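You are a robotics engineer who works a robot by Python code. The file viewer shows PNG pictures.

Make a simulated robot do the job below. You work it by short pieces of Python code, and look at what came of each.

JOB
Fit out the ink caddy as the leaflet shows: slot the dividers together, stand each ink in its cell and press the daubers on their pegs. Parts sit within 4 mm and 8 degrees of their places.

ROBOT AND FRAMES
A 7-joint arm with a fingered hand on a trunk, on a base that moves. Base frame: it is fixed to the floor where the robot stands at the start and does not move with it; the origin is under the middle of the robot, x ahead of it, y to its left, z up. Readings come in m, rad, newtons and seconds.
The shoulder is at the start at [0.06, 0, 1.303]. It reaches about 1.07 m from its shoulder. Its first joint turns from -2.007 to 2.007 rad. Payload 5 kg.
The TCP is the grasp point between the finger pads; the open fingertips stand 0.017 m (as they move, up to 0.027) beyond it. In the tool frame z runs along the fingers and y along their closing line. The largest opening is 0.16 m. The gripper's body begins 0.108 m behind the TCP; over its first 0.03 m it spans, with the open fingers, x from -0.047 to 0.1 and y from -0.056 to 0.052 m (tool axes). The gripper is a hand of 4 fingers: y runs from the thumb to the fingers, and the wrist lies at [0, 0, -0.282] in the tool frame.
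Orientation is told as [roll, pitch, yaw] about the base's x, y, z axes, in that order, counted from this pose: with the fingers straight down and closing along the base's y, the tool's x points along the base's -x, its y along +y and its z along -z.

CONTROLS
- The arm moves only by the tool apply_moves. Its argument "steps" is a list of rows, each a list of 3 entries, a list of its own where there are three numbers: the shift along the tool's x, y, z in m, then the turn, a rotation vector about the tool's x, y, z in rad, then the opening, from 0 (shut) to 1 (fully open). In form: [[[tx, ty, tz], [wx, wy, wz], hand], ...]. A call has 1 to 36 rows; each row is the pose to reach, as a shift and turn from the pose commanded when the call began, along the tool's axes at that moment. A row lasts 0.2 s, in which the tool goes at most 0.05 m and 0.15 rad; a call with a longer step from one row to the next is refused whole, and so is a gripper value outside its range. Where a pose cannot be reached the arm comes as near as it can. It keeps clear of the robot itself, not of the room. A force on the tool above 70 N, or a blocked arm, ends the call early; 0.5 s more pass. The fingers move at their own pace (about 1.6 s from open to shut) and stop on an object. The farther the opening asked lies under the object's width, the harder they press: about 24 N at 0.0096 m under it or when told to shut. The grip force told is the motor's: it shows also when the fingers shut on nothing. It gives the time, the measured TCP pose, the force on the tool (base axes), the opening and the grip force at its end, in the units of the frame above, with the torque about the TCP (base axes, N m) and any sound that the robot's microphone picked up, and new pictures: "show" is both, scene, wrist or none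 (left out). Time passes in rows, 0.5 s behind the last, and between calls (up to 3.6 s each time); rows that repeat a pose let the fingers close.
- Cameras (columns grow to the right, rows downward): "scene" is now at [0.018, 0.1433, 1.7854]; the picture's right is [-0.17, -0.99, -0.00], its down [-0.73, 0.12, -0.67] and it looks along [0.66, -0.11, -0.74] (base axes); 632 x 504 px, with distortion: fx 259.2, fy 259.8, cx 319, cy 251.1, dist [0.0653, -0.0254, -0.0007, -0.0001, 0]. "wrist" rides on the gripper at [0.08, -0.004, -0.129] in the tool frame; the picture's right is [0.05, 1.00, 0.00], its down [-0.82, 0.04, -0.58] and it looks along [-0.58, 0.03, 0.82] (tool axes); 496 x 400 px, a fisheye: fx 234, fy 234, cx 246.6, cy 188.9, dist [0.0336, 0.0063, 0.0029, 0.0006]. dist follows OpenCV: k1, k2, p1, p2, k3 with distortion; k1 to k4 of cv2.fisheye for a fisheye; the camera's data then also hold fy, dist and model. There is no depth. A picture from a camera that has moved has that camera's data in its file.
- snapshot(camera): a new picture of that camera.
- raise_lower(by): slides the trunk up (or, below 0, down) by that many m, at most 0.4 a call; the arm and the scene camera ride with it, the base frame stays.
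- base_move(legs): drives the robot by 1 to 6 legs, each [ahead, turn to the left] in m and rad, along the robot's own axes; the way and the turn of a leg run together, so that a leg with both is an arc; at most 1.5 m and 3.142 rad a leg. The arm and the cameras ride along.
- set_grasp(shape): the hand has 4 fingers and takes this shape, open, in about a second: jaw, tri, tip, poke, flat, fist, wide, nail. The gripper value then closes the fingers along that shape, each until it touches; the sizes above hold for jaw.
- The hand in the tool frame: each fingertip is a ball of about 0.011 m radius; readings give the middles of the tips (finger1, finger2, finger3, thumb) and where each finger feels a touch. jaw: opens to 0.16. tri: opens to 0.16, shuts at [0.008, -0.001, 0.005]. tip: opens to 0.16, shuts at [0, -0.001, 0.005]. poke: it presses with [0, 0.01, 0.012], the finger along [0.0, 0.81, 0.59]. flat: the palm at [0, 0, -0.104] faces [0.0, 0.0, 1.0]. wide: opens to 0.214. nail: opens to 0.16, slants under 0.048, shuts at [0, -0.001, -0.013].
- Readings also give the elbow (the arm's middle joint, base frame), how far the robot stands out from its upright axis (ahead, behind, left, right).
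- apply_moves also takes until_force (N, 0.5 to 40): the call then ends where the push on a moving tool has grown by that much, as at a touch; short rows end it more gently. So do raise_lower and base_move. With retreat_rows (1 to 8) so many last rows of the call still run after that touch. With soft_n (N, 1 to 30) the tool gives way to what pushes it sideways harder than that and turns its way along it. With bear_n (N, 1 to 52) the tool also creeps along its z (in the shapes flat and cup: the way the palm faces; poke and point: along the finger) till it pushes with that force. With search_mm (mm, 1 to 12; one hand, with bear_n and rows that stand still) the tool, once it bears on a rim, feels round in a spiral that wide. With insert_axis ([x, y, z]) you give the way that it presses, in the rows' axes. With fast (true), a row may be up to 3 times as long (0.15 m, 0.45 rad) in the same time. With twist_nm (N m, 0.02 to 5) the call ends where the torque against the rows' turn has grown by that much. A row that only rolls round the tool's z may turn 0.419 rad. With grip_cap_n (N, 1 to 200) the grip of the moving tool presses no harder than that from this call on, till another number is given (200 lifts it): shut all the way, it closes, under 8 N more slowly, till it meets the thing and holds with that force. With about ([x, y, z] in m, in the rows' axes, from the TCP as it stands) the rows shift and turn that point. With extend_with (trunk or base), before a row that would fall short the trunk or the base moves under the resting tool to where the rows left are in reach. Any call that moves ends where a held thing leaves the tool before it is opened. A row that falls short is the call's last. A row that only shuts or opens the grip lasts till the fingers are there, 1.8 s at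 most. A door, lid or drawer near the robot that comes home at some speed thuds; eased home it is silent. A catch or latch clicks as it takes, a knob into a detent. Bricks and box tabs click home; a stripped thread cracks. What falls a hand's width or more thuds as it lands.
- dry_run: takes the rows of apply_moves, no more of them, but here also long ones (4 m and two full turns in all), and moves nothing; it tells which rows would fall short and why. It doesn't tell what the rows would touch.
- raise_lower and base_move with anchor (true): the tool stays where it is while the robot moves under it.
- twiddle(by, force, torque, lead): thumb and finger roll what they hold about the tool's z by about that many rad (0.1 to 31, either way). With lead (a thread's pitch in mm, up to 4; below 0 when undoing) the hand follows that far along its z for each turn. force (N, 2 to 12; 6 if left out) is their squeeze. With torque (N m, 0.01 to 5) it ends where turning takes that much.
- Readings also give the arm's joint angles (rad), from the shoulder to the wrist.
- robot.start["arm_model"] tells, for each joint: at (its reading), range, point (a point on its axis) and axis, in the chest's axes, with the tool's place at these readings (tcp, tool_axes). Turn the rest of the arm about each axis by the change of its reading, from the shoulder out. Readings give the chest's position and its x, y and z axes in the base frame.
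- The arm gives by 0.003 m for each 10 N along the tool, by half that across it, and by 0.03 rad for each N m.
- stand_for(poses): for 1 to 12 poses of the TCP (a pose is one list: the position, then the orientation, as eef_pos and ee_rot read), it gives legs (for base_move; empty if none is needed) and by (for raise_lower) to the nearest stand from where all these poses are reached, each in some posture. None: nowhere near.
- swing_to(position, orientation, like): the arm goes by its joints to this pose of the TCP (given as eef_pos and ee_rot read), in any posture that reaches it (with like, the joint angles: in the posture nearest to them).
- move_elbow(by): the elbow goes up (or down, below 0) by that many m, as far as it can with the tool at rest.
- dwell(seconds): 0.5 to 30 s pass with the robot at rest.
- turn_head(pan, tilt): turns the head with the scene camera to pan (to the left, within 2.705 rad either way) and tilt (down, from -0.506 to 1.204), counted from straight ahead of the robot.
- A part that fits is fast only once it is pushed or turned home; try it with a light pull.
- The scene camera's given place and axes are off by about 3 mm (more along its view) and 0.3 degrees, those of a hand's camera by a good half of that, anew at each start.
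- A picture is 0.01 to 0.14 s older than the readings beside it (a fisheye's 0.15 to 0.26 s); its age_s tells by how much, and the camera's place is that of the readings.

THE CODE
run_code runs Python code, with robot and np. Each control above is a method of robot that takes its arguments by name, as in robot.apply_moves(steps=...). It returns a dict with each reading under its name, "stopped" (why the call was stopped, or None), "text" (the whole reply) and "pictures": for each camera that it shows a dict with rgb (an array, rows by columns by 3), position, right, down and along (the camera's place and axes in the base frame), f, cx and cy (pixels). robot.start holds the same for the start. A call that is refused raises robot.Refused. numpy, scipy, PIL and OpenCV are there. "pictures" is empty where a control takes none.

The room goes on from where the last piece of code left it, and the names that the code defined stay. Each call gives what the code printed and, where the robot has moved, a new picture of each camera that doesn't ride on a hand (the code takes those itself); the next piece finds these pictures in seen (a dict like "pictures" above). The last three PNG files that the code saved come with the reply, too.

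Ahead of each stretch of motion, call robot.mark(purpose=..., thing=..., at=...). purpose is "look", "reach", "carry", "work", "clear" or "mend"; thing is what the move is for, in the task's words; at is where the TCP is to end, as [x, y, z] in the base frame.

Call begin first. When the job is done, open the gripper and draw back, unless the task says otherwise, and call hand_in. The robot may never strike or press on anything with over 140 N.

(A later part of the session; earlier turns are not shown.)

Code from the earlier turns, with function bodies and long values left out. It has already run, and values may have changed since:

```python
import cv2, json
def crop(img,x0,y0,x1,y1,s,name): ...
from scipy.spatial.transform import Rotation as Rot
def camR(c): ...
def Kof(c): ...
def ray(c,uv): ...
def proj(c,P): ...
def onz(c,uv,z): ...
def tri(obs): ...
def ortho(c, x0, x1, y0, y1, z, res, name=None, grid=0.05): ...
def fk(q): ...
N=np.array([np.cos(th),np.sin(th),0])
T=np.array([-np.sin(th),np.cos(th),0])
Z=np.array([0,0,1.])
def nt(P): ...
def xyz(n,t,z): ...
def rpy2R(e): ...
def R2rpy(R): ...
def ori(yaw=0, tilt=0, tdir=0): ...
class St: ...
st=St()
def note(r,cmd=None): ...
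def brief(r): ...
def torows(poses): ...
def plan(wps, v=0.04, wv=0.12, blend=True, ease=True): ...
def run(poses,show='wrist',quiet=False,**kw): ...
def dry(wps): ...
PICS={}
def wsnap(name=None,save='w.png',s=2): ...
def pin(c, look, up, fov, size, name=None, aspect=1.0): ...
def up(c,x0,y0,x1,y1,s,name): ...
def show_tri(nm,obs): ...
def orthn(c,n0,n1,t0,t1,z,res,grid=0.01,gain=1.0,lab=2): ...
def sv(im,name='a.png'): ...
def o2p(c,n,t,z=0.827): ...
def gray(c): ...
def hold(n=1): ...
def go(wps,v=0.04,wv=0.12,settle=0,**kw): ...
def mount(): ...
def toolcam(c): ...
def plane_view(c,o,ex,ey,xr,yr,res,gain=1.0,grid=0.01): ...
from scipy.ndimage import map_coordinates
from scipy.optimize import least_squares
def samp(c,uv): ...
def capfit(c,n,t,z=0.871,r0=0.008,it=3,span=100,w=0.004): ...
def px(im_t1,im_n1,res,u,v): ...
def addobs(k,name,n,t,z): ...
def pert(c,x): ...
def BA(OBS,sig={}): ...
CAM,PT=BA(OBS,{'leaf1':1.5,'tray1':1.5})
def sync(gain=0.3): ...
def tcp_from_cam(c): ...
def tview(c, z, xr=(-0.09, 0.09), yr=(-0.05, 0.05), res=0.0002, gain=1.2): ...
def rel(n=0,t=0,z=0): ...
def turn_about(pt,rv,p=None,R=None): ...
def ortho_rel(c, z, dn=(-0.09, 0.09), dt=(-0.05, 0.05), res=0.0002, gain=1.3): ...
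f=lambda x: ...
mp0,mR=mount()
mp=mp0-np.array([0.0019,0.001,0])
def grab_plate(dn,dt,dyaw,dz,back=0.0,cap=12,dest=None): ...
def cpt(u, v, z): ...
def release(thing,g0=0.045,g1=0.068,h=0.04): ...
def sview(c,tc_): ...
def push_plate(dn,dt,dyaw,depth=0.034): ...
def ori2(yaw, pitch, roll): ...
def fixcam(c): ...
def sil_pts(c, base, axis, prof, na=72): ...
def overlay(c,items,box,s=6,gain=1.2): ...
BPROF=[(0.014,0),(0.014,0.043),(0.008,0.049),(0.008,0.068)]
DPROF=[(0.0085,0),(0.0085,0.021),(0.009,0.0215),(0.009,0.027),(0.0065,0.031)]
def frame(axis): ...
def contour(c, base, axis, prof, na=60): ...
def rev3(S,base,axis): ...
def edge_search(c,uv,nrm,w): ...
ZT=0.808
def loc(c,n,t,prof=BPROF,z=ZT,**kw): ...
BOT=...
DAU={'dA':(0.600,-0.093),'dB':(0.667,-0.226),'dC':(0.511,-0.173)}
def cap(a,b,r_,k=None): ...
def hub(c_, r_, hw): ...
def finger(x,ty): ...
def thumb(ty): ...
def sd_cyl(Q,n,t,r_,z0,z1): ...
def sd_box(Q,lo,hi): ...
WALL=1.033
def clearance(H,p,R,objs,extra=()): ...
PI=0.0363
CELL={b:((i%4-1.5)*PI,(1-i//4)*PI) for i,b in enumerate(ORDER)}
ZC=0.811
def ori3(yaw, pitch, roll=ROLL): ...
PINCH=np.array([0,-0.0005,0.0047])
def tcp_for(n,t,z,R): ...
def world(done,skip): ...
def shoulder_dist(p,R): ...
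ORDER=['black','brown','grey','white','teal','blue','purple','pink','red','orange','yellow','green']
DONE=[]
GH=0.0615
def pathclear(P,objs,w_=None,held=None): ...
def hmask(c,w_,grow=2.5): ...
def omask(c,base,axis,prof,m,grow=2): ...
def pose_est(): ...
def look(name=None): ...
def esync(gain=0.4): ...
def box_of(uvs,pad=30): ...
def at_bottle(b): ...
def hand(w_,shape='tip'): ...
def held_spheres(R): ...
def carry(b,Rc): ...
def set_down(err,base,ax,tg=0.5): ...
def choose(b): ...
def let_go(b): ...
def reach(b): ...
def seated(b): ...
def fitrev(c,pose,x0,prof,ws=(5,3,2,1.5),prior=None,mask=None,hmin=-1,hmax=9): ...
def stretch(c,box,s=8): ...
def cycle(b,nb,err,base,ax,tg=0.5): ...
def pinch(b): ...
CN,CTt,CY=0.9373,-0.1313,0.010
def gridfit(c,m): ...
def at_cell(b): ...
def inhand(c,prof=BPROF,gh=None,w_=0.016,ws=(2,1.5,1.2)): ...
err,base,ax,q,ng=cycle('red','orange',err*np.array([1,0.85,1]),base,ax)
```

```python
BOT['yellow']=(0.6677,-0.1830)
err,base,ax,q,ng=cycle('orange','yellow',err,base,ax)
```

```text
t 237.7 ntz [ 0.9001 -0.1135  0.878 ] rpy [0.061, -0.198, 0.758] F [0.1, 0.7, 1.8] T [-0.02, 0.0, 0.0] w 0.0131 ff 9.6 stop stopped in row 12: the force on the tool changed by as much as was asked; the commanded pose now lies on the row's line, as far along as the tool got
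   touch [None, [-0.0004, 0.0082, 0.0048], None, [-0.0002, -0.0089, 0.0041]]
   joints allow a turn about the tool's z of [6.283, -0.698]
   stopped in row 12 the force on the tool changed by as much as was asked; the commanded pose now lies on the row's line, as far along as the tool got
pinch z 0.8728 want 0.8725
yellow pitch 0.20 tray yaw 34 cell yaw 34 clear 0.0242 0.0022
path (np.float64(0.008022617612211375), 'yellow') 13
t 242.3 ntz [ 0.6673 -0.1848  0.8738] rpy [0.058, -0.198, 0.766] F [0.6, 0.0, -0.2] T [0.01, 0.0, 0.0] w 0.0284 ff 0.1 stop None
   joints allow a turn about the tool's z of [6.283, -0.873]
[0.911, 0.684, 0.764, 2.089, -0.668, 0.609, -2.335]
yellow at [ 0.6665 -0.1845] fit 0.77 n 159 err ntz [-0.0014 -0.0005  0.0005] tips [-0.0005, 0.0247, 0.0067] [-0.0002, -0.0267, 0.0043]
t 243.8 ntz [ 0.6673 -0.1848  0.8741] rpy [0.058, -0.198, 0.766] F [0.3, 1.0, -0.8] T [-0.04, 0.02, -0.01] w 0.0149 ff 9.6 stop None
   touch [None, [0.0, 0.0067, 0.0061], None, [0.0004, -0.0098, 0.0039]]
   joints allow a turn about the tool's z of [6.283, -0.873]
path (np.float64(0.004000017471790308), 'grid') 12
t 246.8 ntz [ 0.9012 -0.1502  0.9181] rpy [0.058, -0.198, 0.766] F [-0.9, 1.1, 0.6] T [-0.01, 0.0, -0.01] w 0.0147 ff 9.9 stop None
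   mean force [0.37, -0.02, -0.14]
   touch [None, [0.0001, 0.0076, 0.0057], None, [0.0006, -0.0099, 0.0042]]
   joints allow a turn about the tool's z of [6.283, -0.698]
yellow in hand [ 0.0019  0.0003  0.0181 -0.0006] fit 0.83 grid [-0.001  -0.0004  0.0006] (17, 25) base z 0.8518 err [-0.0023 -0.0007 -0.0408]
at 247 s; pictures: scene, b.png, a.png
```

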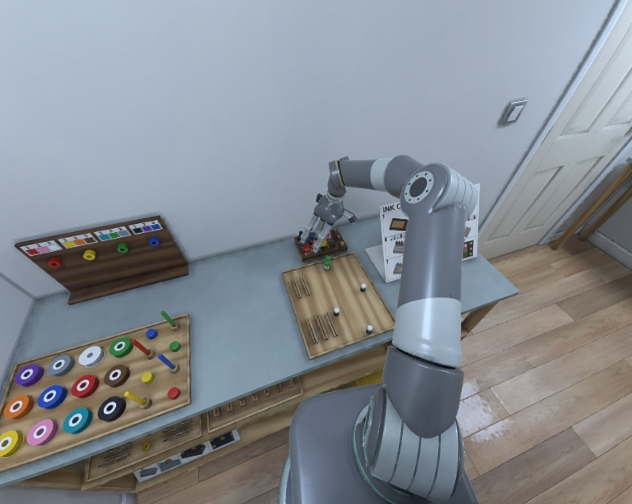

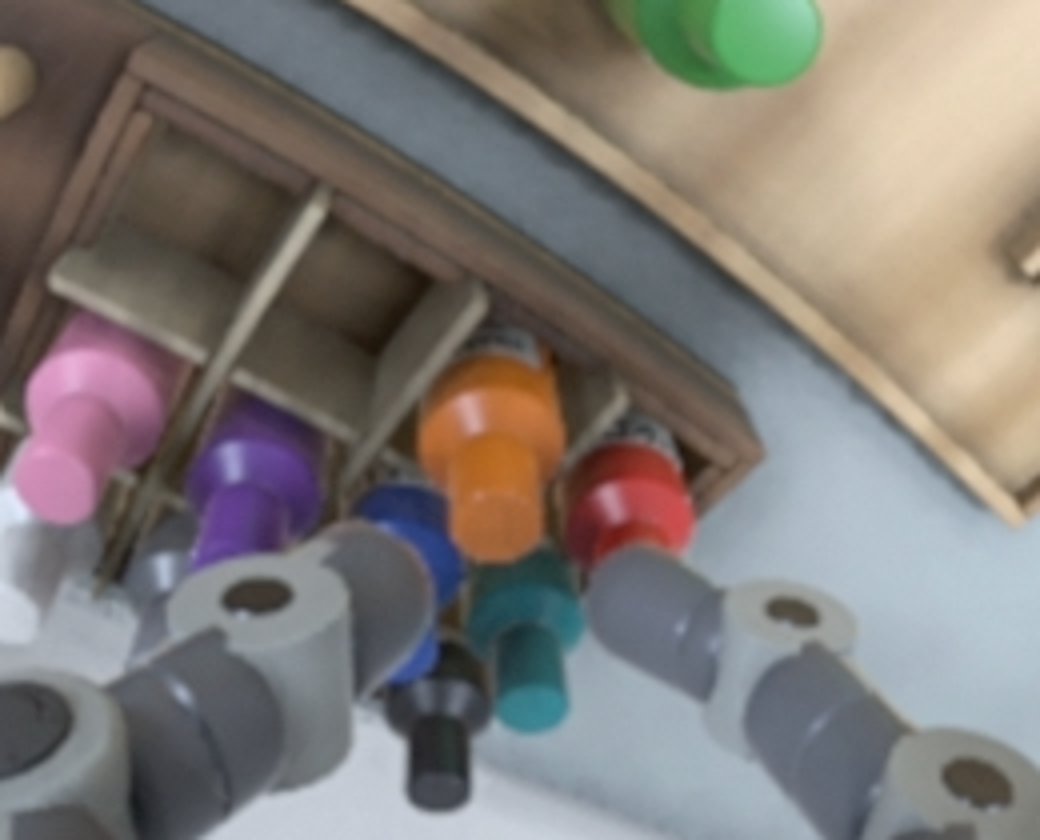

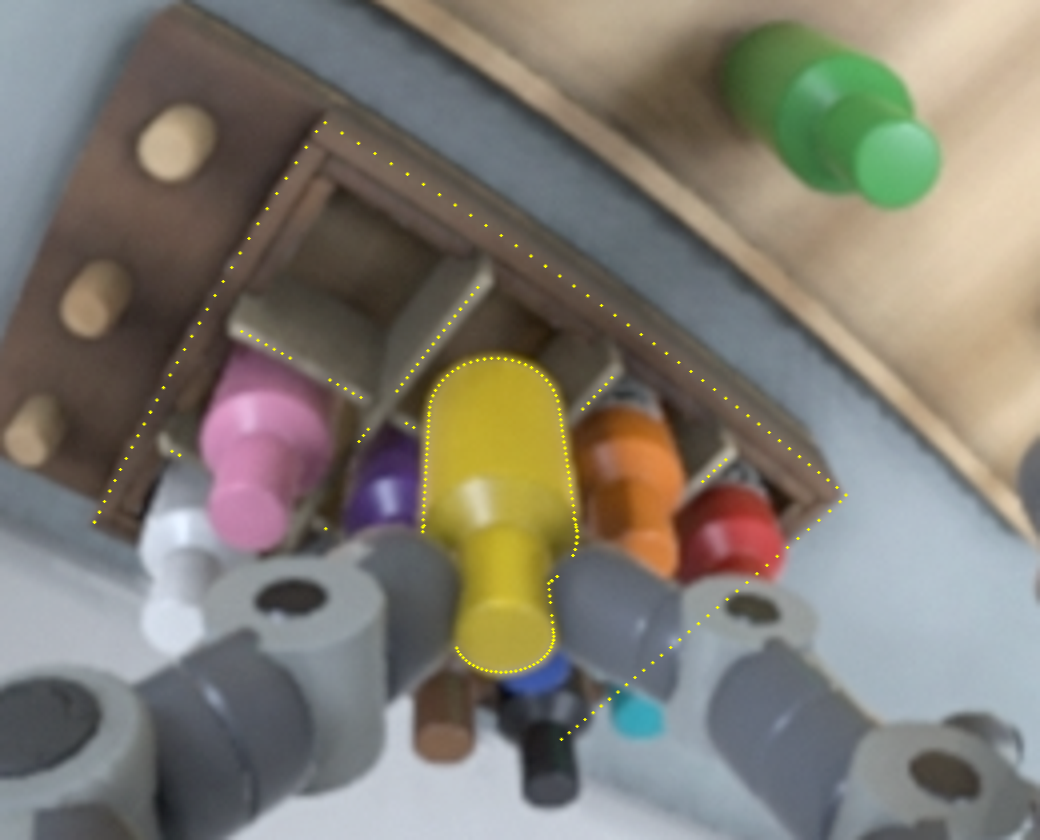

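```python
BOT['green']=(0.8090,-0.1358)
err,base,ax,q,ng=cycle('yellow','green',err*np.array([0.9,0.9,1]),base,ax)
```

```text
t 249.8 ntz [ 0.8977 -0.1506  0.8757] rpy [0.05, -0.205, 0.767] F [0.4, -0.8, 0.9] T [-0.05, 0.01, 0.02] w 0.0152 ff 9.9 stop stopped in row 12: the force on the tool changed by as much as was asked; the commanded pose now lies on the row's line, as far along as the tool got
   touch [None, [0.0003, 0.0087, 0.0046], None, [0.0006, -0.0086, 0.004]]
   joints allow a turn about the tool's z of [6.283, -0.698]
   stopped in row 12 the force on the tool changed by as much as was asked; the commanded pose now lies on the row's line, as far along as the tool got
pinch z 0.8712 want 0.8725
green pitch 0.12 tray yaw 42 cell yaw 42 clear 0.0443 0.0060
path (np.float64(0.008022524651439846), 'green') 9
t 253.9 ntz [ 0.8075 -0.1373  0.8735] rpy [0.064, -0.126, 0.906] F [0.0, -0.9, 0.3] T [0.02, 0.02, -0.03] w 0.0305 ff 0.0 stop None
   joints allow a turn about the tool's z of [6.283, -0.698]
[0.55, 0.897, 0.7, 1.607, -0.796, 0.965, -2.424]
green at [ 0.8086 -0.1372] fit 0.82 n 151 err ntz [ 0.0003 -0.0005  0.0004] tips [0.0005, 0.0248, 0.0056] [0.0003, -0.027, 0.0041]
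t 255.8 ntz [ 0.8097 -0.1362  0.8747] rpy [0.064, -0.126, 0.906] F [-0.3, -0.2, 0.5] T [-0.02, 0.06, 0.02] w 0.0138 ff 9.8 stop None
   touch [None, [0.0002, 0.007, 0.0054], None, [-0.0005, -0.0101, 0.0043]]
   joints allow a turn about the tool's z of [6.283, -0.698]
path (np.float64(0.0040001152934648464), 'grid') 8
t 257.9 ntz [ 0.9003 -0.1865  0.9189] rpy [0.063, -0.125, 0.904] F [-0.3, 0.6, -0.3] T [0.05, -0.01, 0.02] w 0.0129 ff 9.5 stop None
   mean force [-0.1, -0.37, -0.87]
   touch [None, [0.0002, 0.0063, 0.0061], None, [-0.0015, -0.0103, 0.0042]]
   joints allow a turn about the tool's z of [6.283, -0.349]
green in hand [ 0.0015 -0.0013  0.0126  0.0127] fit 0.66 grid [-0.0001 -0.0001  0.    ] (9, 8) base z 0.8525 err [ 0.      0.002  -0.0415]
at 258 s; pictures: scene, b.png, a.png
```

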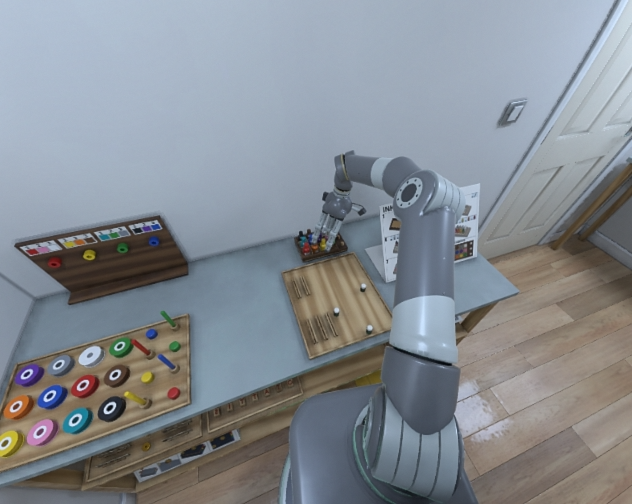

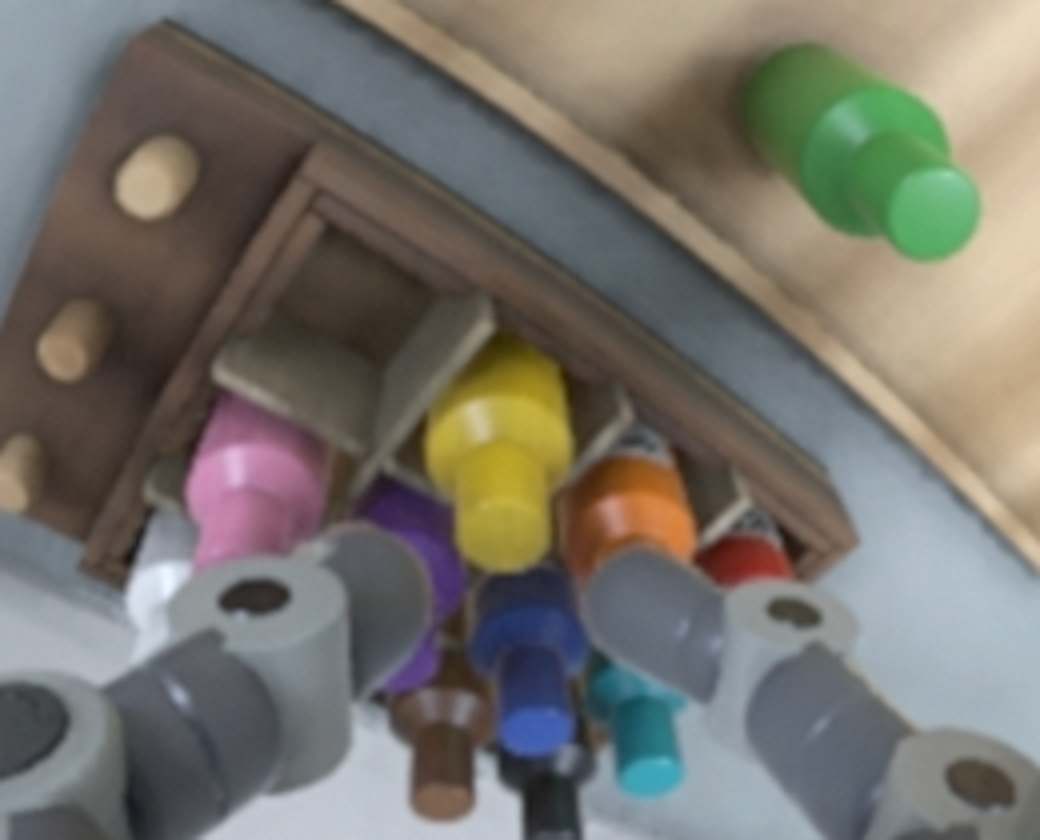

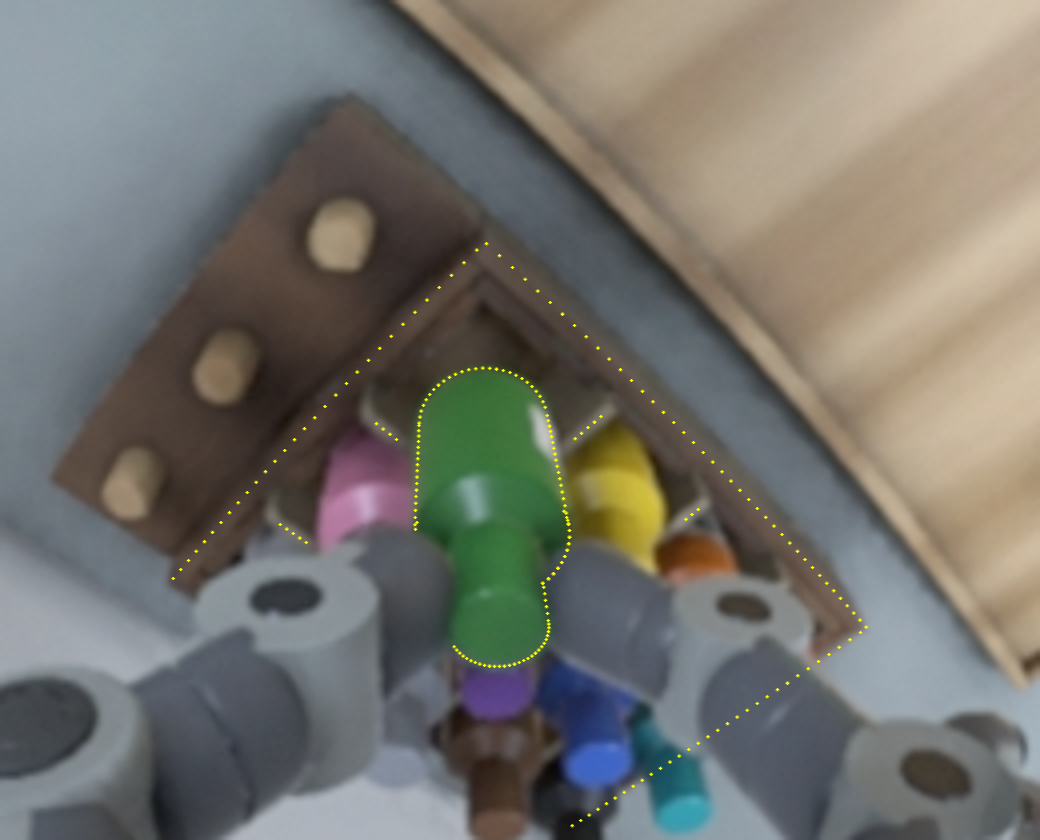

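```python
r=set_down(err*np.array([0.85,0.85,1]),base,ax);seated('green');let_go('green')
c=look('green_out');esync(0.4);sv(overlay(c,[],(60,0,400,260),3),'b.png')
def cam_est(k):
    c0=PICS[k];q_,R_=tcp_from_cam(fixcam(c0));p_,R_=(q_+c0['tcp'])/2,Rot.from_matrix([R_,c0['R']]).mean().as_matrix()
    d=dict(c0);d['position']=p_+R_@mp;d['right'],d['down'],d['along']=(R_@mR).T;return d
sv(np.hstack([orthn(cam_est(k),0.865,1.01,-0.27,-0.195,0.839,0.00018,gain=1.2,lab=1) for k in('pink_out','s1r','d2r')]),'a.png')
for k in('pink_out','s1r','d2r'): print(nt(cam_est(k)['position']))
```

```text
t 260.9 ntz [ 0.9013 -0.1844  0.877 ] rpy [0.056, -0.132, 0.905] F [0.2, -0.3, 2.0] T [-0.02, 0.03, 0.0] w 0.013 ff 9.4 stop stopped in row 12: the force on the tool changed by as much as was asked; the commanded pose now lies on the row's line, as far along as the tool got
   touch [None, [-0.0007, 0.0072, 0.006], None, [-0.0009, -0.0105, 0.0037]]
   joints allow a turn about the tool's z of [6.283, -0.349]
   stopped in row 12 the force on the tool changed by as much as was asked; the commanded pose now lies on the row's line, as far along as the tool got
pinch z 0.8724 want 0.8725
[ 0.876  -0.2598  1.0203]
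[ 0.8596 -0.1895  1.0085]
[ 0.9295 -0.0406  1.0177]
at 263 s; pictures: scene, b.png, a.png
```

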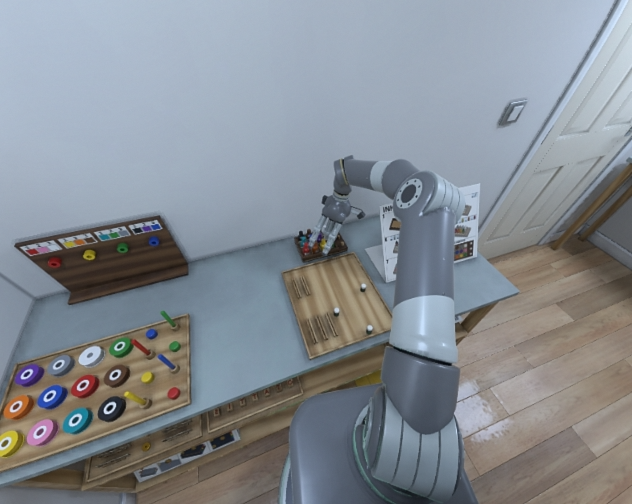

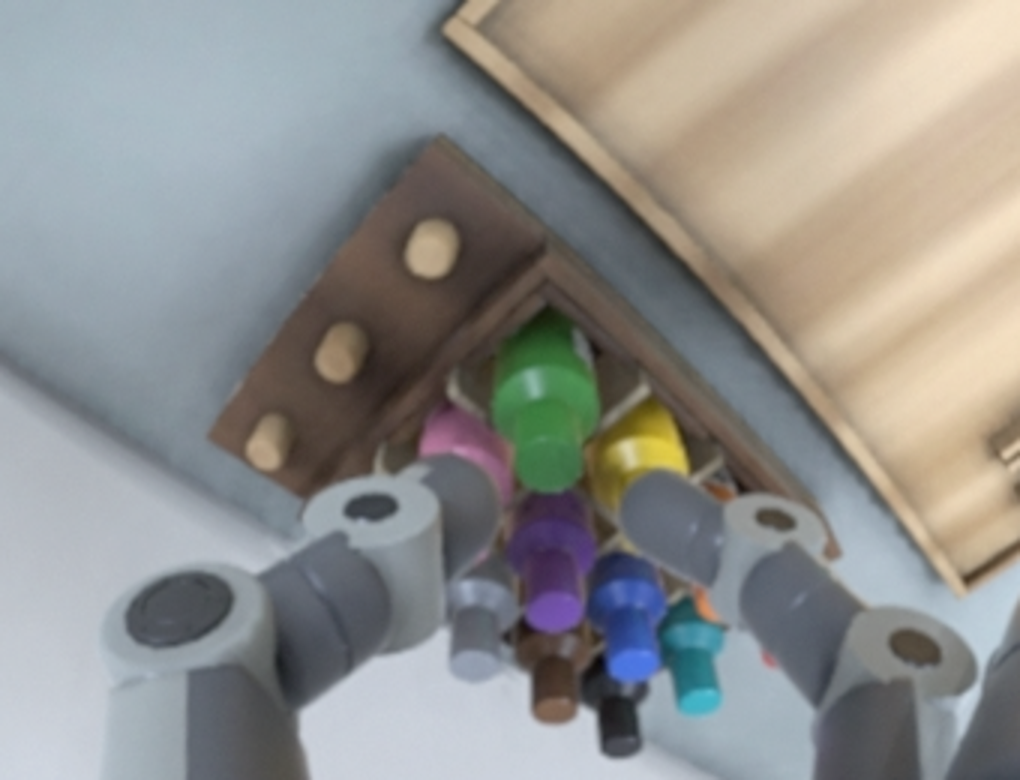

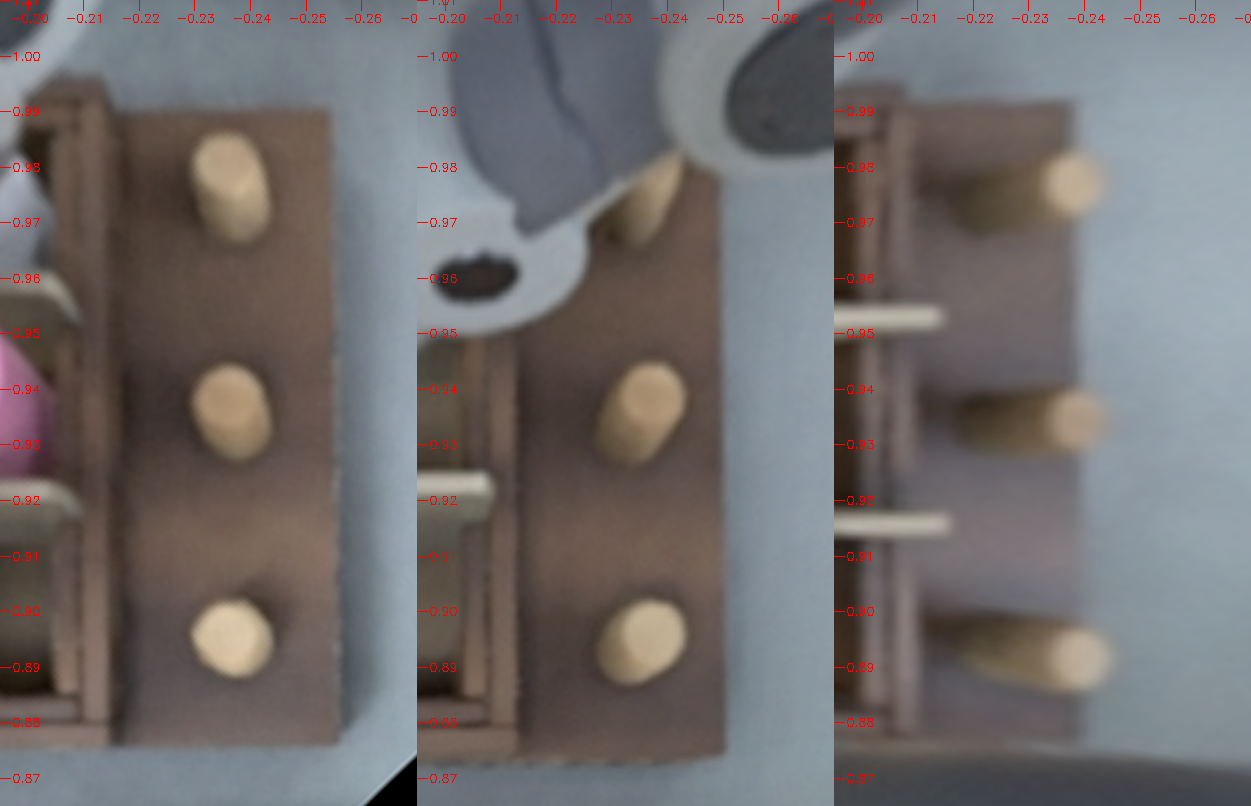

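```python
c=fixcam(CAM['tray2c'])
print('base rear-left',nt(onz(c,[(148/2,338/2)],0.806)),'strut foot',nt(onz(c,[(70/2,331/2)],0.806)),'front-left',nt(onz(c,[(84/2,79/2)],0.806)))
pin(c,xyz(0.8,-0.36,0.87),Z,1.0,800,'b.png');
# dauber profile from several views
ims=[]
for k,d in(('s3h','dC'),('s2l','dC'),('s1l','dA'),('yellow_pre','dB'),('black_pre','dB'),('orange_pre','dC')):
    c=cam_est(k);x,q,uv=loc(c,*DAU[d],prof=DPROF);print(k,d,x,q)
    ctr=proj(c,xyz(*x,ZT+0.016))[0];bx=(ctr[0]-27,ctr[1]-27,ctr[0]+27,ctr[1]+27)
    im=overlay(c,[uv[::2]],bx,7,1.5);ims.append(cv2.copyMakeBorder(im,0,max(0,385-im.shape[0]),0,max(0,385-im.shape[1]),0)[:385,:385])
sv(np.vstack([np.hstack(ims[:3]),np.hstack(ims[3:])]),'a.png')
```

```text
base rear-left [[ 0.8588 -0.3251  0.806 ]] strut foot [[ 0.8531 -0.4127  0.806 ]] front-left [[ 0.6714 -0.3258  0.806 ]]
s3h dC [ 0.5107 -0.1753] 0.6442953020134228
s2l dC [ 0.511  -0.1744] 0.5724137931034483
s1l dA [ 0.6067 -0.0956] 0.528169014084507
yellow_pre dB [ 0.6661 -0.2271] 0.7622377622377622
black_pre dB [ 0.6661 -0.2246] 0.7676056338028169
orange_pre dC [ 0.5111 -0.1732] 0.7697841726618705
at 263 s; pictures: b.png, a.png
```

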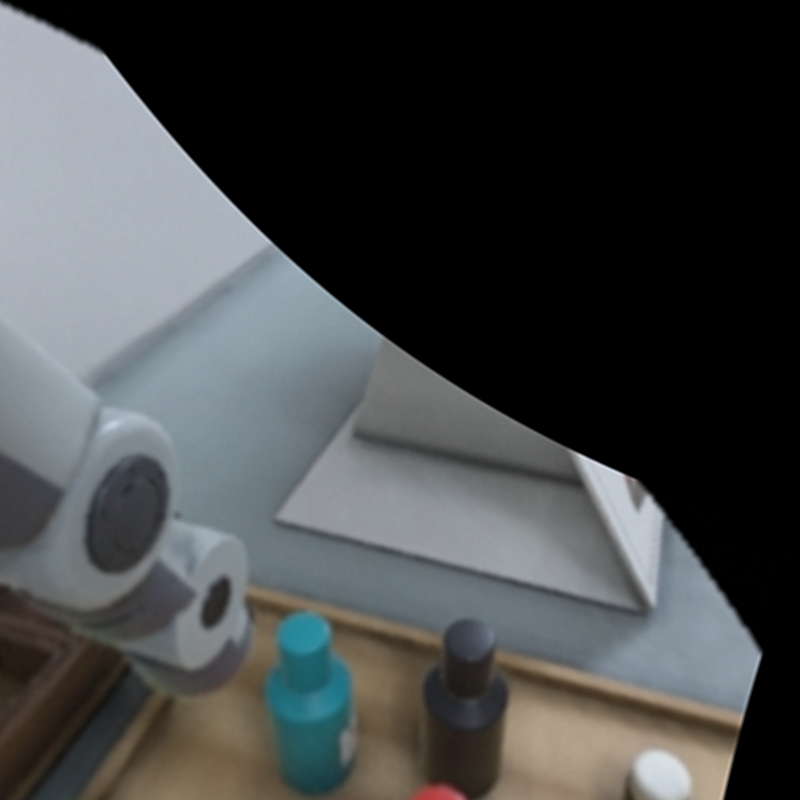

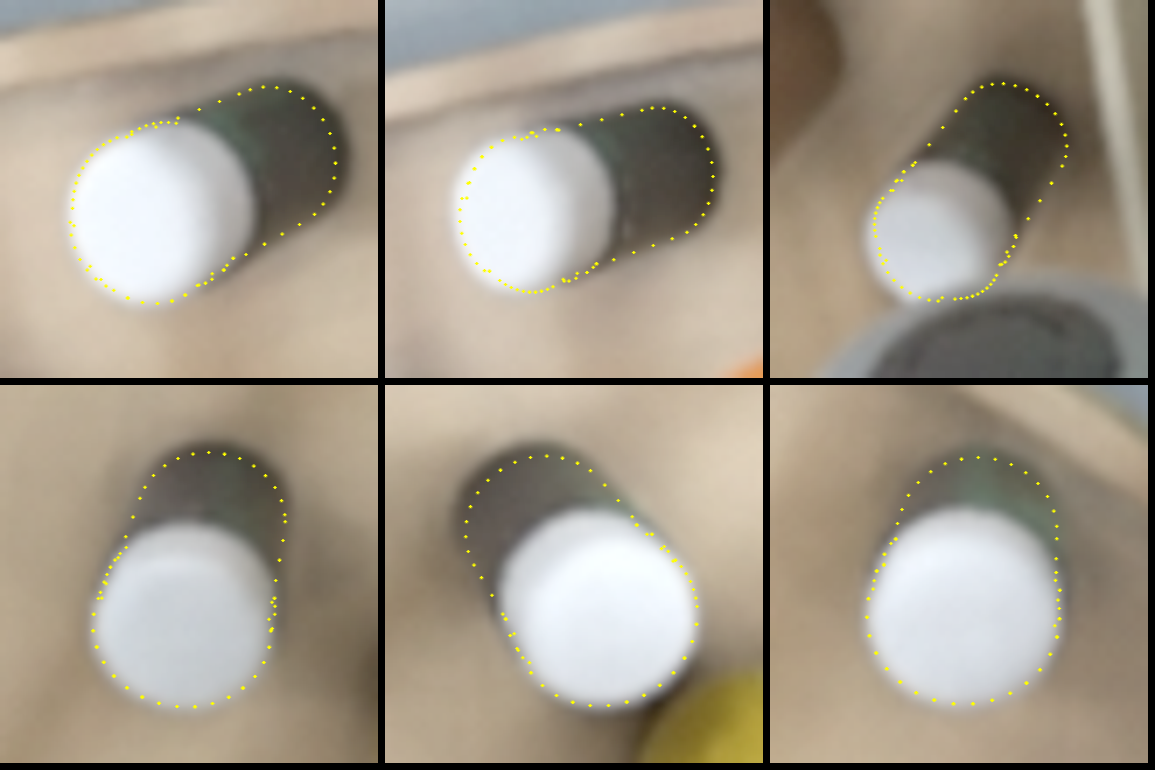

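```python
DPROF=[(0.009,0),(0.009,0.028),(0.0075,0.031),(0.004,0.033)]
PPROF=[(0.006,0),(0.006,0.0155),(0.0052,0.017)]
ZP=0.823
PEGS={'back':0.0422,'mid':0.0,'front':-0.0422};res={k:[] for k in PEGS}
for k in('pink_hov','pink_out','purple_out','purple_hov','white_out','white_hov','green_out','grey_hov','s2r','s3c'):
    c=cam_est(k);m=hmask(c,0.024 if 'out' in k else 0.016,3) if k[0]!='s' else np.zeros((400,496),np.uint8)
    for nm,v in PEGS.items():
        P0=nt(cpt(-0.1045,v,0));uv=proj(c,xyz(P0[0],P0[1],0.835))[0]
        if uv[1]<15 or m[int(uv[1]),int(uv[0])] or (k=='s2r' and nm=='back'): continue
        x,q,uv=loc(c,P0[0],P0[1],prof=PPROF,z=ZP,ws=(3,2,1.5));res[nm].append(np.r_[x,q])
for nm in PEGS: a=np.array(res[nm]);print(nm,np.median(a,0),a.std(0),len(a),nt(cpt(-0.1045,PEGS[nm],0)))
PEG={nm:np.median(np.array(res[nm]),0)[:2] for nm in PEGS}
def clearance(H,p,R,objs,full=False):
    Q=nt(p+H[:,:3]@R.T);rr=H[:,3];res={}
    for k,(kind,n,t,z) in objs.items():
        if kind=='b': d=np.minimum(np.minimum(sd_cyl(Q,n,t,0.014,z,z+0.044),sd_cyl(Q,n,t,0.011,z,z+0.047)),sd_cyl(Q,n,t,0.008,z,z+0.068))
        elif kind=='d': d=sd_cyl(Q,n,t,0.009,z,z+0.032)
        else: d=sd_cyl(Q,n,t,0.006,z,z+0.017)
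        res[k]=(d-rr).min()
    res['wall']=(WALL-Q[:,0]-rr).min();res['floor']=(Q[:,2]-0.808-rr).min()
    rim=np.minimum.reduce([sd_box(Q,(0.486,-0.28,0.8),(0.496,0.05,0.815)),sd_box(Q,(0.848,-0.28,0.8),(0.858,0.05,0.815)),sd_box(Q,(0.486,-0.275,0.8),(0.858,-0.262,0.815)),sd_box(Q,(0.52,-0.072,0.8),(0.62,0.016,0.818))])
    res['rim']=(rim-rr).min()
    res['grid']=(np.minimum.reduce([sd_box(Q,(0.917,-0.2075,0.8),(0.922,-0.056,0.8455)),sd_box(Q,(0.953,-0.2075,0.8),(0.958,-0.056,0.8455)),sd_box(Q,(0.879,-0.17,0.8),(0.995,-0.09,0.8455)),sd_box(Q,(0.874,-0.2125,0.8),(1.0,-0.05,0.833))])-rr).min()
    res['plat']=(sd_box(Q,(0.874,-0.256,0.8),(1.0,-0.2,ZP))-rr).min()
    face=(0.667-Q[:,0])*0.88+(Q[:,2]-0.805)*0.47;al=(Q[:,0]-0.667)*0.47+(Q[:,2]-0.805)*0.88
    res['leaflet']=(np.minimum(sd_box(np.c_[face,Q[:,1],al],(-0.012,-0.76,0),(0.004,-0.322,0.315)),sd_box(Q,(0.75,-0.7,0.8),(0.86,-0.405,1.05)))-rr).min()
    if full: return dict(sorted(((k,round(float(v)*1000,1)) for k,v in res.items() if v<0.015),key=lambda kv:kv[1]))
    k=min(res,key=res.get);return res[k],k
def dworld(placed,skip_peg=None,skip=None,left=()):
    o={b:('b',*nt(cpt(*CELL[b],0))[:2],ZC) for b in ORDER}
    for nm in PEG:
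        if nm!=skip_peg: o[nm]=('d' if nm in placed else 'p',*PEG[nm],ZP)
    for d in left:
        if d!=skip: o[d]=('d',*DAU[d],ZT)
    return o
Hd=np.vstack([hand(0.018),hand(0.025)])
def near(o): return {k:v for k,v in o.items() if v[2]<-0.13}
for nm,placed in(('back',[]),('mid',['back']),('front',['back','mid'])):
    o=near(dworld(placed,nm))
    for zz in(0.020,0.028):
        out=[]
        for yw in range(-270,91,10):
            for pit in np.arange(-0.6,1.01,0.2):
                R=ori3(np.radians(yw),pit);p_=tcp_for(*PEG[nm],ZP+zz,R)
                if shoulder_dist(p_,R)>0.77: continue
                cl=clearance(Hd,p_,R,o);out.append((round(cl[0]*1000,1),yw,round(pit,1),cl[1]))
        out.sort(reverse=True);print(nm,zz,[(float(a),b,float(c_),d) for a,b,c_,d in out[:10]])
```

```text
back [ 0.9803 -0.2355  0.8468] [0.001  0.0007 0.0579] 9 [ 0.9805 -0.2354  0.    ]
mid [ 0.9379 -0.236   0.8973] [0.0006 0.0012 0.0552] 10 [ 0.9383 -0.2358  0.    ]
front [ 0.8952 -0.2363  0.8857] [0.0007 0.001  0.0564] 7 [ 0.8961 -0.2362  0.    ]
back 0.02 [(0.5, -230, -0.6, 'grid'), (-1.0, -220, -0.4, 'grid'), (-1.1, -220, -0.6, 'white'), (-2.5, -210, -0.4, 'white'), (-3.1, -230, -0.4, 'wall'), (-5.1, -210, -0.6, 'white'), (-7.1, -240, -0.6, 'wall'), (-8.8, -170, -0.4, 'white'), (-8.9, -200, -0.4, 'white'), (-9.9, -10, 0.2, 'white')]
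back 0.028 [(5.8, -220, -0.4, 'white'), (2.6, -230, -0.6, 'wall'), (2.0, -220, -0.6, 'white'), (-0.7, -210, -0.4, 'white'), (-3.1, -230, -0.4, 'wall'), (-5.1, -210, -0.6, 'white'), (-6.9, -170, -0.6, 'white'), (-7.1, -240, -0.6, 'wall'), (-8.4, -10, 0.2, 'white'), (-8.4, -200, -0.4, 'white')]
mid 0.02 [(3.5, 60, 0.4, 'back'), (1.2, 60, 0.2, 'back'), (-1.6, 50, 0.2, 'green'), (-1.6, -240, 0.0, 'back'), (-2.2, -240, -0.2, 'white'), (-2.7, -250, -0.4, 'back'), (-3.1, -230, 0.0, 'white'), (-4.1, 70, 0.2, 'back'), (-4.1, -250, -0.2, 'back'), (-4.8, 50, 0.0, 'yellow')]
mid 0.028 [(3.8, 60, 0.4, 'back'), (3.4, 60, 0.2, 'back'), (3.4, 50, 0.2, 'green'), (1.6, -240, 0.0, 'back'), (1.1, -240, -0.2, 'white'), (-0.4, -230, 0.0, 'white'), (-1.0, -250, -0.4, 'back'), (-1.4, 70, 0.2, 'back'), (-1.4, 50, 0.0, 'yellow'), (-1.7, -30, 0.2, 'purple')]
front 0.02 [(3.3, 50, 0.0, 'grid'), (2.7, 50, -0.2, 'mid'), (2.2, 50, 0.2, 'leaflet'), (2.2, -120, 0.0, 'mid'), (1.7, 40, 0.0, 'grid'), (1.6, 40, -0.2, 'grid'), (1.3, 60, 0.2, 'mid'), (1.0, -130, 0.4, 'grid'), (0.9, -130, 0.2, 'grid'), (0.9, -130, 0.0, 'grid')]
front 0.028 [(9.0, 40, 0.0, 'grid'), (9.0, 40, -0.2, 'grid'), (7.8, -130, 0.0, 'grid'), (7.8, -130, -0.2, 'grid'), (7.6, -130, 0.2, 'mid'), (7.0, 50, 0.2, 'leaflet'), (6.9, 50, 0.0, 'mid'), (6.8, -140, 0.2, 'grid'), (6.8, -140, 0.0, 'grid'), (6.8, -140, -0.2, 'grid')]
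at 263 s; pictures: none, as the robot has not moved
```

```python
import time
WALL=1.035
from scipy.optimize import minimize
HD={'tip':np.vstack([hand(0.018),hand(0.025)[:400]]),'jaw':np.vstack([hand(0.018,'jaw'),hand(0.025,'jaw'),finger(0.03,0.011),finger(-0.03,0.011)])}
HD['tip']=np.vstack([hand(0.018),hand(0.025)])
def score(nm,placed,shape,x,zz):
    R=ori3(x[0],x[1],x[2]);p_=tcp_for(*PEG[nm],ZP+zz,R)
    o={k:v for k,v in dworld(placed,nm).items() if v[2]<-0.1}
    cl=clearance(HD[shape],p_,R,o)
    return cl[0]-max(0,shoulder_dist(p_+Z*0.02,R)-0.768)*2-max(0,abs(x[2]-0.06)-0.12)*0.2,cl[1]
t0=time.time()
for shape in('tip','jaw'):
  for nm,placed in(('back',[]),):
    g=[]
    for yw in range(-270,91,15):
        for pit in np.arange(-0.9,1.21,0.3):
            g.append((score(nm,placed,shape,(np.radians(yw),pit,0.06),0.022)[0],yw,pit))
    g.sort(reverse=True);got=[]
    for s_,yw,pit in g[:14]:
        r_=minimize(lambda x:-score(nm,placed,shape,x,0.022)[0],[np.radians(yw),pit,0.06],method='Nelder-Mead',options=dict(maxfev=70,initial_simplex=np.array([np.radians(yw),pit,0.06])+np.vstack([np.zeros(3),np.eye(3)*[0.1,0.12,0.08]])))
        got.append((round(-r_.fun*1000,1),round(np.degrees(r_.x[0])),round(r_.x[1],2),round(r_.x[2],2),score(nm,placed,shape,r_.x,0.022)[1]))
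    got.sort(reverse=True);print(shape,nm)
    for x in got: print('  ',[float(v) if not isinstance(v,str) else v for v in x])
print(time.time()-t0)
```

```text
tip back
   [4.9, -237.0, -0.6, -0.06, 'grid']
   [4.9, -237.0, -0.61, -0.06, 'grid']
   [4.9, -237.0, -0.62, -0.06, 'plat']
   [4.8, -235.0, -0.53, -0.06, 'grid']
   [4.8, -236.0, -0.57, -0.06, 'wall']
   [4.8, -237.0, -0.59, -0.06, 'grid']
   [4.7, -235.0, -0.52, -0.06, 'grid']
   [4.1, -228.0, -0.3, -0.06, 'grid']
   [-3.1, 48.0, 0.34, 0.04, 'green']
   [-4.7, 16.0, 0.29, 0.18, 'white']
   [-4.7, -168.0, -0.45, -0.06, 'white']
   [-4.8, -168.0, -0.45, -0.06, 'white']
   [-5.8, -176.0, -0.44, -0.06, 'white']
   [-5.8, -176.0, -0.47, -0.06, 'white']
jaw back
   [-1.9, -159.0, -0.31, -0.06, 'pink']
   [-2.1, -158.0, -0.3, -0.05, 'pink']
   [-2.4, -141.0, -0.44, 0.03, 'wall']
   [-2.4, -160.0, -0.33, -0.06, 'pink']
   [-2.5, -132.0, -0.41, 0.15, 'grid']
   [-3.0, -137.0, -0.43, 0.06, 'wall']
   [-4.4, 16.0, 0.32, 0.16, 'pink']
   [-4.9, -245.0, -0.52, -0.04, 'plat']
   [-5.6, -200.0, -0.26, -0.04, 'white']
   [-5.8, -176.0, -0.47, -0.06, 'white']
   [-6.1, -200.0, -0.31, 0.11, 'white']
   [-7.0, -203.0, -0.54, 0.15, 'mid']
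   [-7.8, -229.0, -0.09, -0.06, 'mid']
   [-9.5, -18.0, 0.26, 0.18, 'grid']
10.727736949920654
at 263 s; pictures: none, as the robot has not moved
```

```python
DH=0.020
def s_peg(nm,placed,x,zz=DH):
    R=ori3(x[0],x[1],x[2]);p_=tcp_for(*PEG[nm],ZP+zz,R)
    o={k:v for k,v in dworld(placed,nm).items() if v[2]<-0.1}
    cl=clearance(HD['tip'],p_,R,o)
    return cl[0]-max(0,shoulder_dist(p_+Z*0.02,R)-0.768)*2-max(0,abs(x[2]-0.06)-0.06)*0.2,cl[1]
def s_floor(x):
    R=ori3(0,x[1],x[2]);H=HD['tip'];return ((H[:,:3]-PINCH)@R.T)[:,2].__sub__(H[:,3]).min()+DH
def opt(nm,placed,starts,zz=DH):
    got=[]
    for yw,pit in starts:
        f=lambda x:-min(s_peg(nm,placed,x,zz)[0],s_floor(x)+0.001)
        r_=minimize(f,[np.radians(yw),pit,0.06],method='Nelder-Mead',options=dict(maxfev=90,initial_simplex=np.array([np.radians(yw),pit,0.06])+np.vstack([np.zeros(3),np.eye(3)*[0.1,0.12,-0.05]])))
        R=ori3(*r_.x);got.append((float(round(-r_.fun*1000,1)),round(np.degrees(r_.x[0])),float(round(r_.x[1],2)),float(round(r_.x[2],2)),round(s_floor(r_.x)*1000,1),clearance(HD['tip'],tcp_for(*PEG[nm],ZP+zz,R),R,dworld(placed,nm),True)))
    return sorted(got,key=lambda g:-g[0])
for nm,placed,starts in(('back',[],[(-228,-0.35)]),('back',['mid','front'],[(-228,-0.35),(-220,-0.4)]),
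    ('mid',[],[(55,0.3),(-235,-0.2),(-120,0)]),('mid',['front'],[(55,0.3),(-235,-0.2),(-120,0)]),('mid',['back'],[(58,0.3),(-240,-0.1)]),
    ('front',[],[(45,0),(-235,-0.3),(-130,0)]),('front',['mid'],[(45,0),(-240,-0.2),(-130,0)])):
    for zz in(DH,DH+0.007):
        print(nm,placed,zz)
        for g in opt(nm,placed,starts,zz): print('    ',g)
```

```text
back [] 0.02
     (1.8, -233, -0.47, 0.0, np.float64(1.2), {'wall': 1.8, 'grid': 1.8, 'white': 7.4, 'mid': 8.4, 'plat': 8.9})
back [] 0.027
     (6.9, -222, -0.33, 0.01, np.float64(5.9), {'grid': 6.9, 'wall': 7.0, 'white': 7.5})
back ['mid', 'front'] 0.02
     (1.5, -231, -0.4, 0.0, np.float64(3.1), {'wall': 1.5, 'grid': 1.5, 'mid': 1.6, 'white': 8.4, 'front': 8.6, 'plat': 8.8})
     (1.5, -231, -0.4, 0.0, np.float64(3.1), {'wall': 1.5, 'grid': 1.5, 'mid': 1.6, 'white': 8.4, 'front': 8.6, 'plat': 8.8})
back ['mid', 'front'] 0.027
     (7.0, -222, -0.33, 0.01, np.float64(6.0), {'wall': 7.0, 'grid': 7.0, 'white': 7.7, 'mid': 9.5})
     (6.9, -222, -0.33, 0.01, np.float64(5.9), {'grid': 6.9, 'wall': 7.0, 'white': 7.5, 'mid': 9.7})
mid [] 0.02
     (6.6, 60, 0.39, 0.12, np.float64(6.8), {'back': 6.6, 'grid': 6.6, 'plat': 6.8, 'front': 7.3, 'green': 7.8})
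     (5.4, -244, 0.02, 0.0, np.float64(8.7), {'back': 5.4, 'front': 5.4, 'grid': 5.4, 'white': 5.6, 'plat': 8.7})
     (-4.2, -141, -0.21, -0.0, np.float64(8.7), {'wall': -4.1, 'green': -3.9, 'grid': -3.4, 'pink': 6.8, 'plat': 8.7})
mid [] 0.027
     (8.4, 64, 0.25, 0.04, np.float64(8.8), {'grid': 8.4, 'back': 8.5, 'green': 8.7, 'front': 9.8})
     (7.9, -246, -0.05, 0.0, np.float64(8.7), {'back': 7.9, 'grid': 7.9, 'front': 8.5, 'white': 8.6})
     (-2.0, -157, -0.04, 0.04, np.float64(8.6), {'green': -2.0, 'grid': -2.0, 'pink': -1.8, 'wall': 10.0})
mid ['front'] 0.02
     (3.2, -238, 0.06, -0.0, np.float64(8.7), {'white': 3.2, 'grid': 3.2, 'front': 3.3, 'back': 7.7, 'plat': 8.7})
     (2.5, 52, 0.32, 0.12, np.float64(6.8), {'green': 2.5, 'front': 2.5, 'grid': 3.1, 'plat': 6.8, 'back': 9.7, 'yellow': 12.3})
     (-4.2, -141, -0.21, -0.0, np.float64(8.7), {'wall': -4.1, 'green': -3.9, 'grid': -3.4, 'pink': 6.8, 'front': 7.9, 'plat': 8.7})
mid ['front'] 0.027
     (5.7, 53, 0.19, 0.12, np.float64(6.7), {'front': 5.7, 'grid': 5.7, 'green': 6.1, 'yellow': 10.8, 'back': 11.0, 'plat': 13.7})
     (4.3, -237, 0.06, 0.0, np.float64(8.7), {'front': 4.3, 'grid': 4.3, 'white': 6.1, 'back': 10.8})
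     (-2.0, -157, -0.04, 0.04, np.float64(8.6), {'green': -2.0, 'grid': -2.0, 'pink': -1.8, 'wall': 10.0})
mid ['back'] 0.02
     (5.1, 55, 0.44, 0.12, np.float64(6.9), {'back': 5.1, 'grid': 5.1, 'green': 5.8, 'leaflet': 6.6, 'plat': 6.9, 'front': 8.6})
     (1.5, -235, 0.02, 0.0, np.float64(8.7), {'back': 1.5, 'grid': 1.5, 'white': 1.7, 'plat': 8.7, 'front': 10.0, 'pink': 13.7})
mid ['back'] 0.027
     (6.0, 53, 0.39, 0.12, np.float64(6.8), {'back': 6.0, 'grid': 6.0, 'green': 8.1, 'front': 13.8, 'plat': 13.8, 'leaflet': 13.9})
     (4.1, -236, -0.05, 0.0, np.float64(8.7), {'white': 4.1, 'back': 4.1, 'grid': 4.1, 'front': 11.9})
front [] 0.02
     (6.8, 60, 0.18, 0.12, np.float64(6.8), {'mid': 6.8, 'grid': 6.8, 'plat': 6.8})
     (5.9, -115, -0.09, 0.0, np.float64(8.7), {'mid': 5.9, 'grid': 5.9, 'plat': 8.7})
     (5.6, -244, 0.03, 0.0, np.float64(8.7), {'mid': 5.6, 'grid': 5.7, 'pink': 6.4, 'plat': 8.7})
front [] 0.027
     (10.1, 59, -0.15, 0.02, np.float64(9.1), {'mid': 10.1, 'grid': 10.1})
     (10.1, -117, 0.03, 0.02, np.float64(9.1), {'mid': 10.2, 'grid': 10.2})
     (8.1, -246, -0.1, 0.0, np.float64(8.7), {'mid': 8.1, 'grid': 8.1, 'pink': 9.2})
front ['mid'] 0.02
     (5.0, 52, 0.12, 0.12, np.float64(6.7), {'mid': 5.0, 'grid': 5.0, 'plat': 6.7})
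     (4.2, -121, -0.19, 0.0, np.float64(8.7), {'mid': 4.2, 'grid': 4.2, 'leaflet': 4.3, 'plat': 8.7})
     (1.7, -235, 0.01, 0.0, np.float64(8.7), {'mid': 1.7, 'grid': 1.7, 'pink': 1.8, 'plat': 8.7, 'green': 10.1})
front ['mid'] 0.027
     (9.0, 48, 0.15, 0.07, np.float64(8.0), {'mid': 9.0, 'grid': 9.0})
     (8.6, -128, -0.19, 0.0, np.float64(8.7), {'mid': 8.6, 'grid': 8.6, 'leaflet': 8.7})
     (4.4, -236, -0.02, 0.0, np.float64(8.7), {'pink': 4.4, 'mid': 4.4, 'grid': 4.4, 'green': 11.6})
at 263 s; pictures: none, as the robot has not moved
```

```python
r=robot.snapshot(camera='scene');cs=r['pictures']['scene']
sv(cv2.resize(cs['rgb'],None,fx=2,fy=2,interpolation=cv2.INTER_CUBIC),'a.png')
r=robot.snapshot(camera='wrist');cw=r['pictures']['wrist']
sv(cv2.resize(cw['rgb'],None,fx=2,fy=2,interpolation=cv2.INTER_CUBIC),'b.png')
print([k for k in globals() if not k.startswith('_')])
print(list(PICS.keys()))
```

```text
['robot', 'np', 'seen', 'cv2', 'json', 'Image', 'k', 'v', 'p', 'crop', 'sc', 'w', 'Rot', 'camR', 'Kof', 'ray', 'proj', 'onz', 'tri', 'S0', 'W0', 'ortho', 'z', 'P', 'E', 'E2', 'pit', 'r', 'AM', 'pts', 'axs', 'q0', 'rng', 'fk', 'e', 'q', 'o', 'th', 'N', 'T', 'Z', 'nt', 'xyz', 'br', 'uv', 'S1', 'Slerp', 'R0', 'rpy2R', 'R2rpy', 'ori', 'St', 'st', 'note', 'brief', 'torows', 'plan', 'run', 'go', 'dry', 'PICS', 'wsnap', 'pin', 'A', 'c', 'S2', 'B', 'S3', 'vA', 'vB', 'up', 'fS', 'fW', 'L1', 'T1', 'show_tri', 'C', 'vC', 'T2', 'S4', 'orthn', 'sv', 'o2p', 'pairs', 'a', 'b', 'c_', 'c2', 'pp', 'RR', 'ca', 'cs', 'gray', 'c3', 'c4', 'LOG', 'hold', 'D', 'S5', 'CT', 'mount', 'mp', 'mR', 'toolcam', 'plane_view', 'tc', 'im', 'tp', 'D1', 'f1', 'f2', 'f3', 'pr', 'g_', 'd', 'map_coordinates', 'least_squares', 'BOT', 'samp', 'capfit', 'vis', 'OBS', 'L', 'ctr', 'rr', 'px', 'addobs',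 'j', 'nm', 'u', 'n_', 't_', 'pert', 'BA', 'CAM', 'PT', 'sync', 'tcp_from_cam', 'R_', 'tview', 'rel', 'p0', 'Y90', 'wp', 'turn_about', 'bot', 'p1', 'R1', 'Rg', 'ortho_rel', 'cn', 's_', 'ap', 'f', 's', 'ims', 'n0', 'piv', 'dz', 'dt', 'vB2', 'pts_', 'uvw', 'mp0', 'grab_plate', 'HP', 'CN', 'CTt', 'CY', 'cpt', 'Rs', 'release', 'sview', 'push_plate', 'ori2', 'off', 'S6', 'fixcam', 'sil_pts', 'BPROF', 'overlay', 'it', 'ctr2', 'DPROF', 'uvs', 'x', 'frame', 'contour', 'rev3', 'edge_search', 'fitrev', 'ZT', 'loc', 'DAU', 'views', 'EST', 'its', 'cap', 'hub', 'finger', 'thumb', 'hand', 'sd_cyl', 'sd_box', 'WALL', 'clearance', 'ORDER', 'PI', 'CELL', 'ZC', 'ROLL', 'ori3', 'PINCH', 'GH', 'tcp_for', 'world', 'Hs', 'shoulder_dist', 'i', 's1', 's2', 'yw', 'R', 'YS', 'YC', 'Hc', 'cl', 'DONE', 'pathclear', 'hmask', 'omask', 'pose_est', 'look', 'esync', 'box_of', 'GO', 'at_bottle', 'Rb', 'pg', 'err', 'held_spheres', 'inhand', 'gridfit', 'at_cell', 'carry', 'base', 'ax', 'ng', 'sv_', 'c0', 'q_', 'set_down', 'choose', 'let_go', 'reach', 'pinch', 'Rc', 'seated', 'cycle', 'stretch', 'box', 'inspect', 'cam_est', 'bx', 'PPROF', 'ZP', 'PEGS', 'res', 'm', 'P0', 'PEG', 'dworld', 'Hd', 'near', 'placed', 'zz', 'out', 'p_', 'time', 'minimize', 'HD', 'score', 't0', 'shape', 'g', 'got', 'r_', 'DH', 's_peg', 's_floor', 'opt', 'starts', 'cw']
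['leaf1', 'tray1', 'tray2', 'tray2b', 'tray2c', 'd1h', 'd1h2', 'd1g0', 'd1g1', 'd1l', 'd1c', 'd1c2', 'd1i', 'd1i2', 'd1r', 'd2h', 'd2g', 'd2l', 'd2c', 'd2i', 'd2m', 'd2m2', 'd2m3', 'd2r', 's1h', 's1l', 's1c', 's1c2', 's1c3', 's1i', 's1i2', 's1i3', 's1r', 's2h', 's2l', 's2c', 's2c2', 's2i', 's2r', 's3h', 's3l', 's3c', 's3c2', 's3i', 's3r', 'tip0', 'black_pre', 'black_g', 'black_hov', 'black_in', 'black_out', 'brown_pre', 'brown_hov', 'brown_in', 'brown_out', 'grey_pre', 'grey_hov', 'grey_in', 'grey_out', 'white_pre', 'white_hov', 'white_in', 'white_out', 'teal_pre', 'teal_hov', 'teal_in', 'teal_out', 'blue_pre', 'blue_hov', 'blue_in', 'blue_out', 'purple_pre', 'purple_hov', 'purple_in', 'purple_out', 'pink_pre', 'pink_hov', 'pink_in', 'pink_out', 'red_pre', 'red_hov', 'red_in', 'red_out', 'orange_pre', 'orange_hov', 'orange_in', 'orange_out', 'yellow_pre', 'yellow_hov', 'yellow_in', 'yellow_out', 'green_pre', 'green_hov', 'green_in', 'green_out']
at 263 s; pictures: a.png, b.png
```

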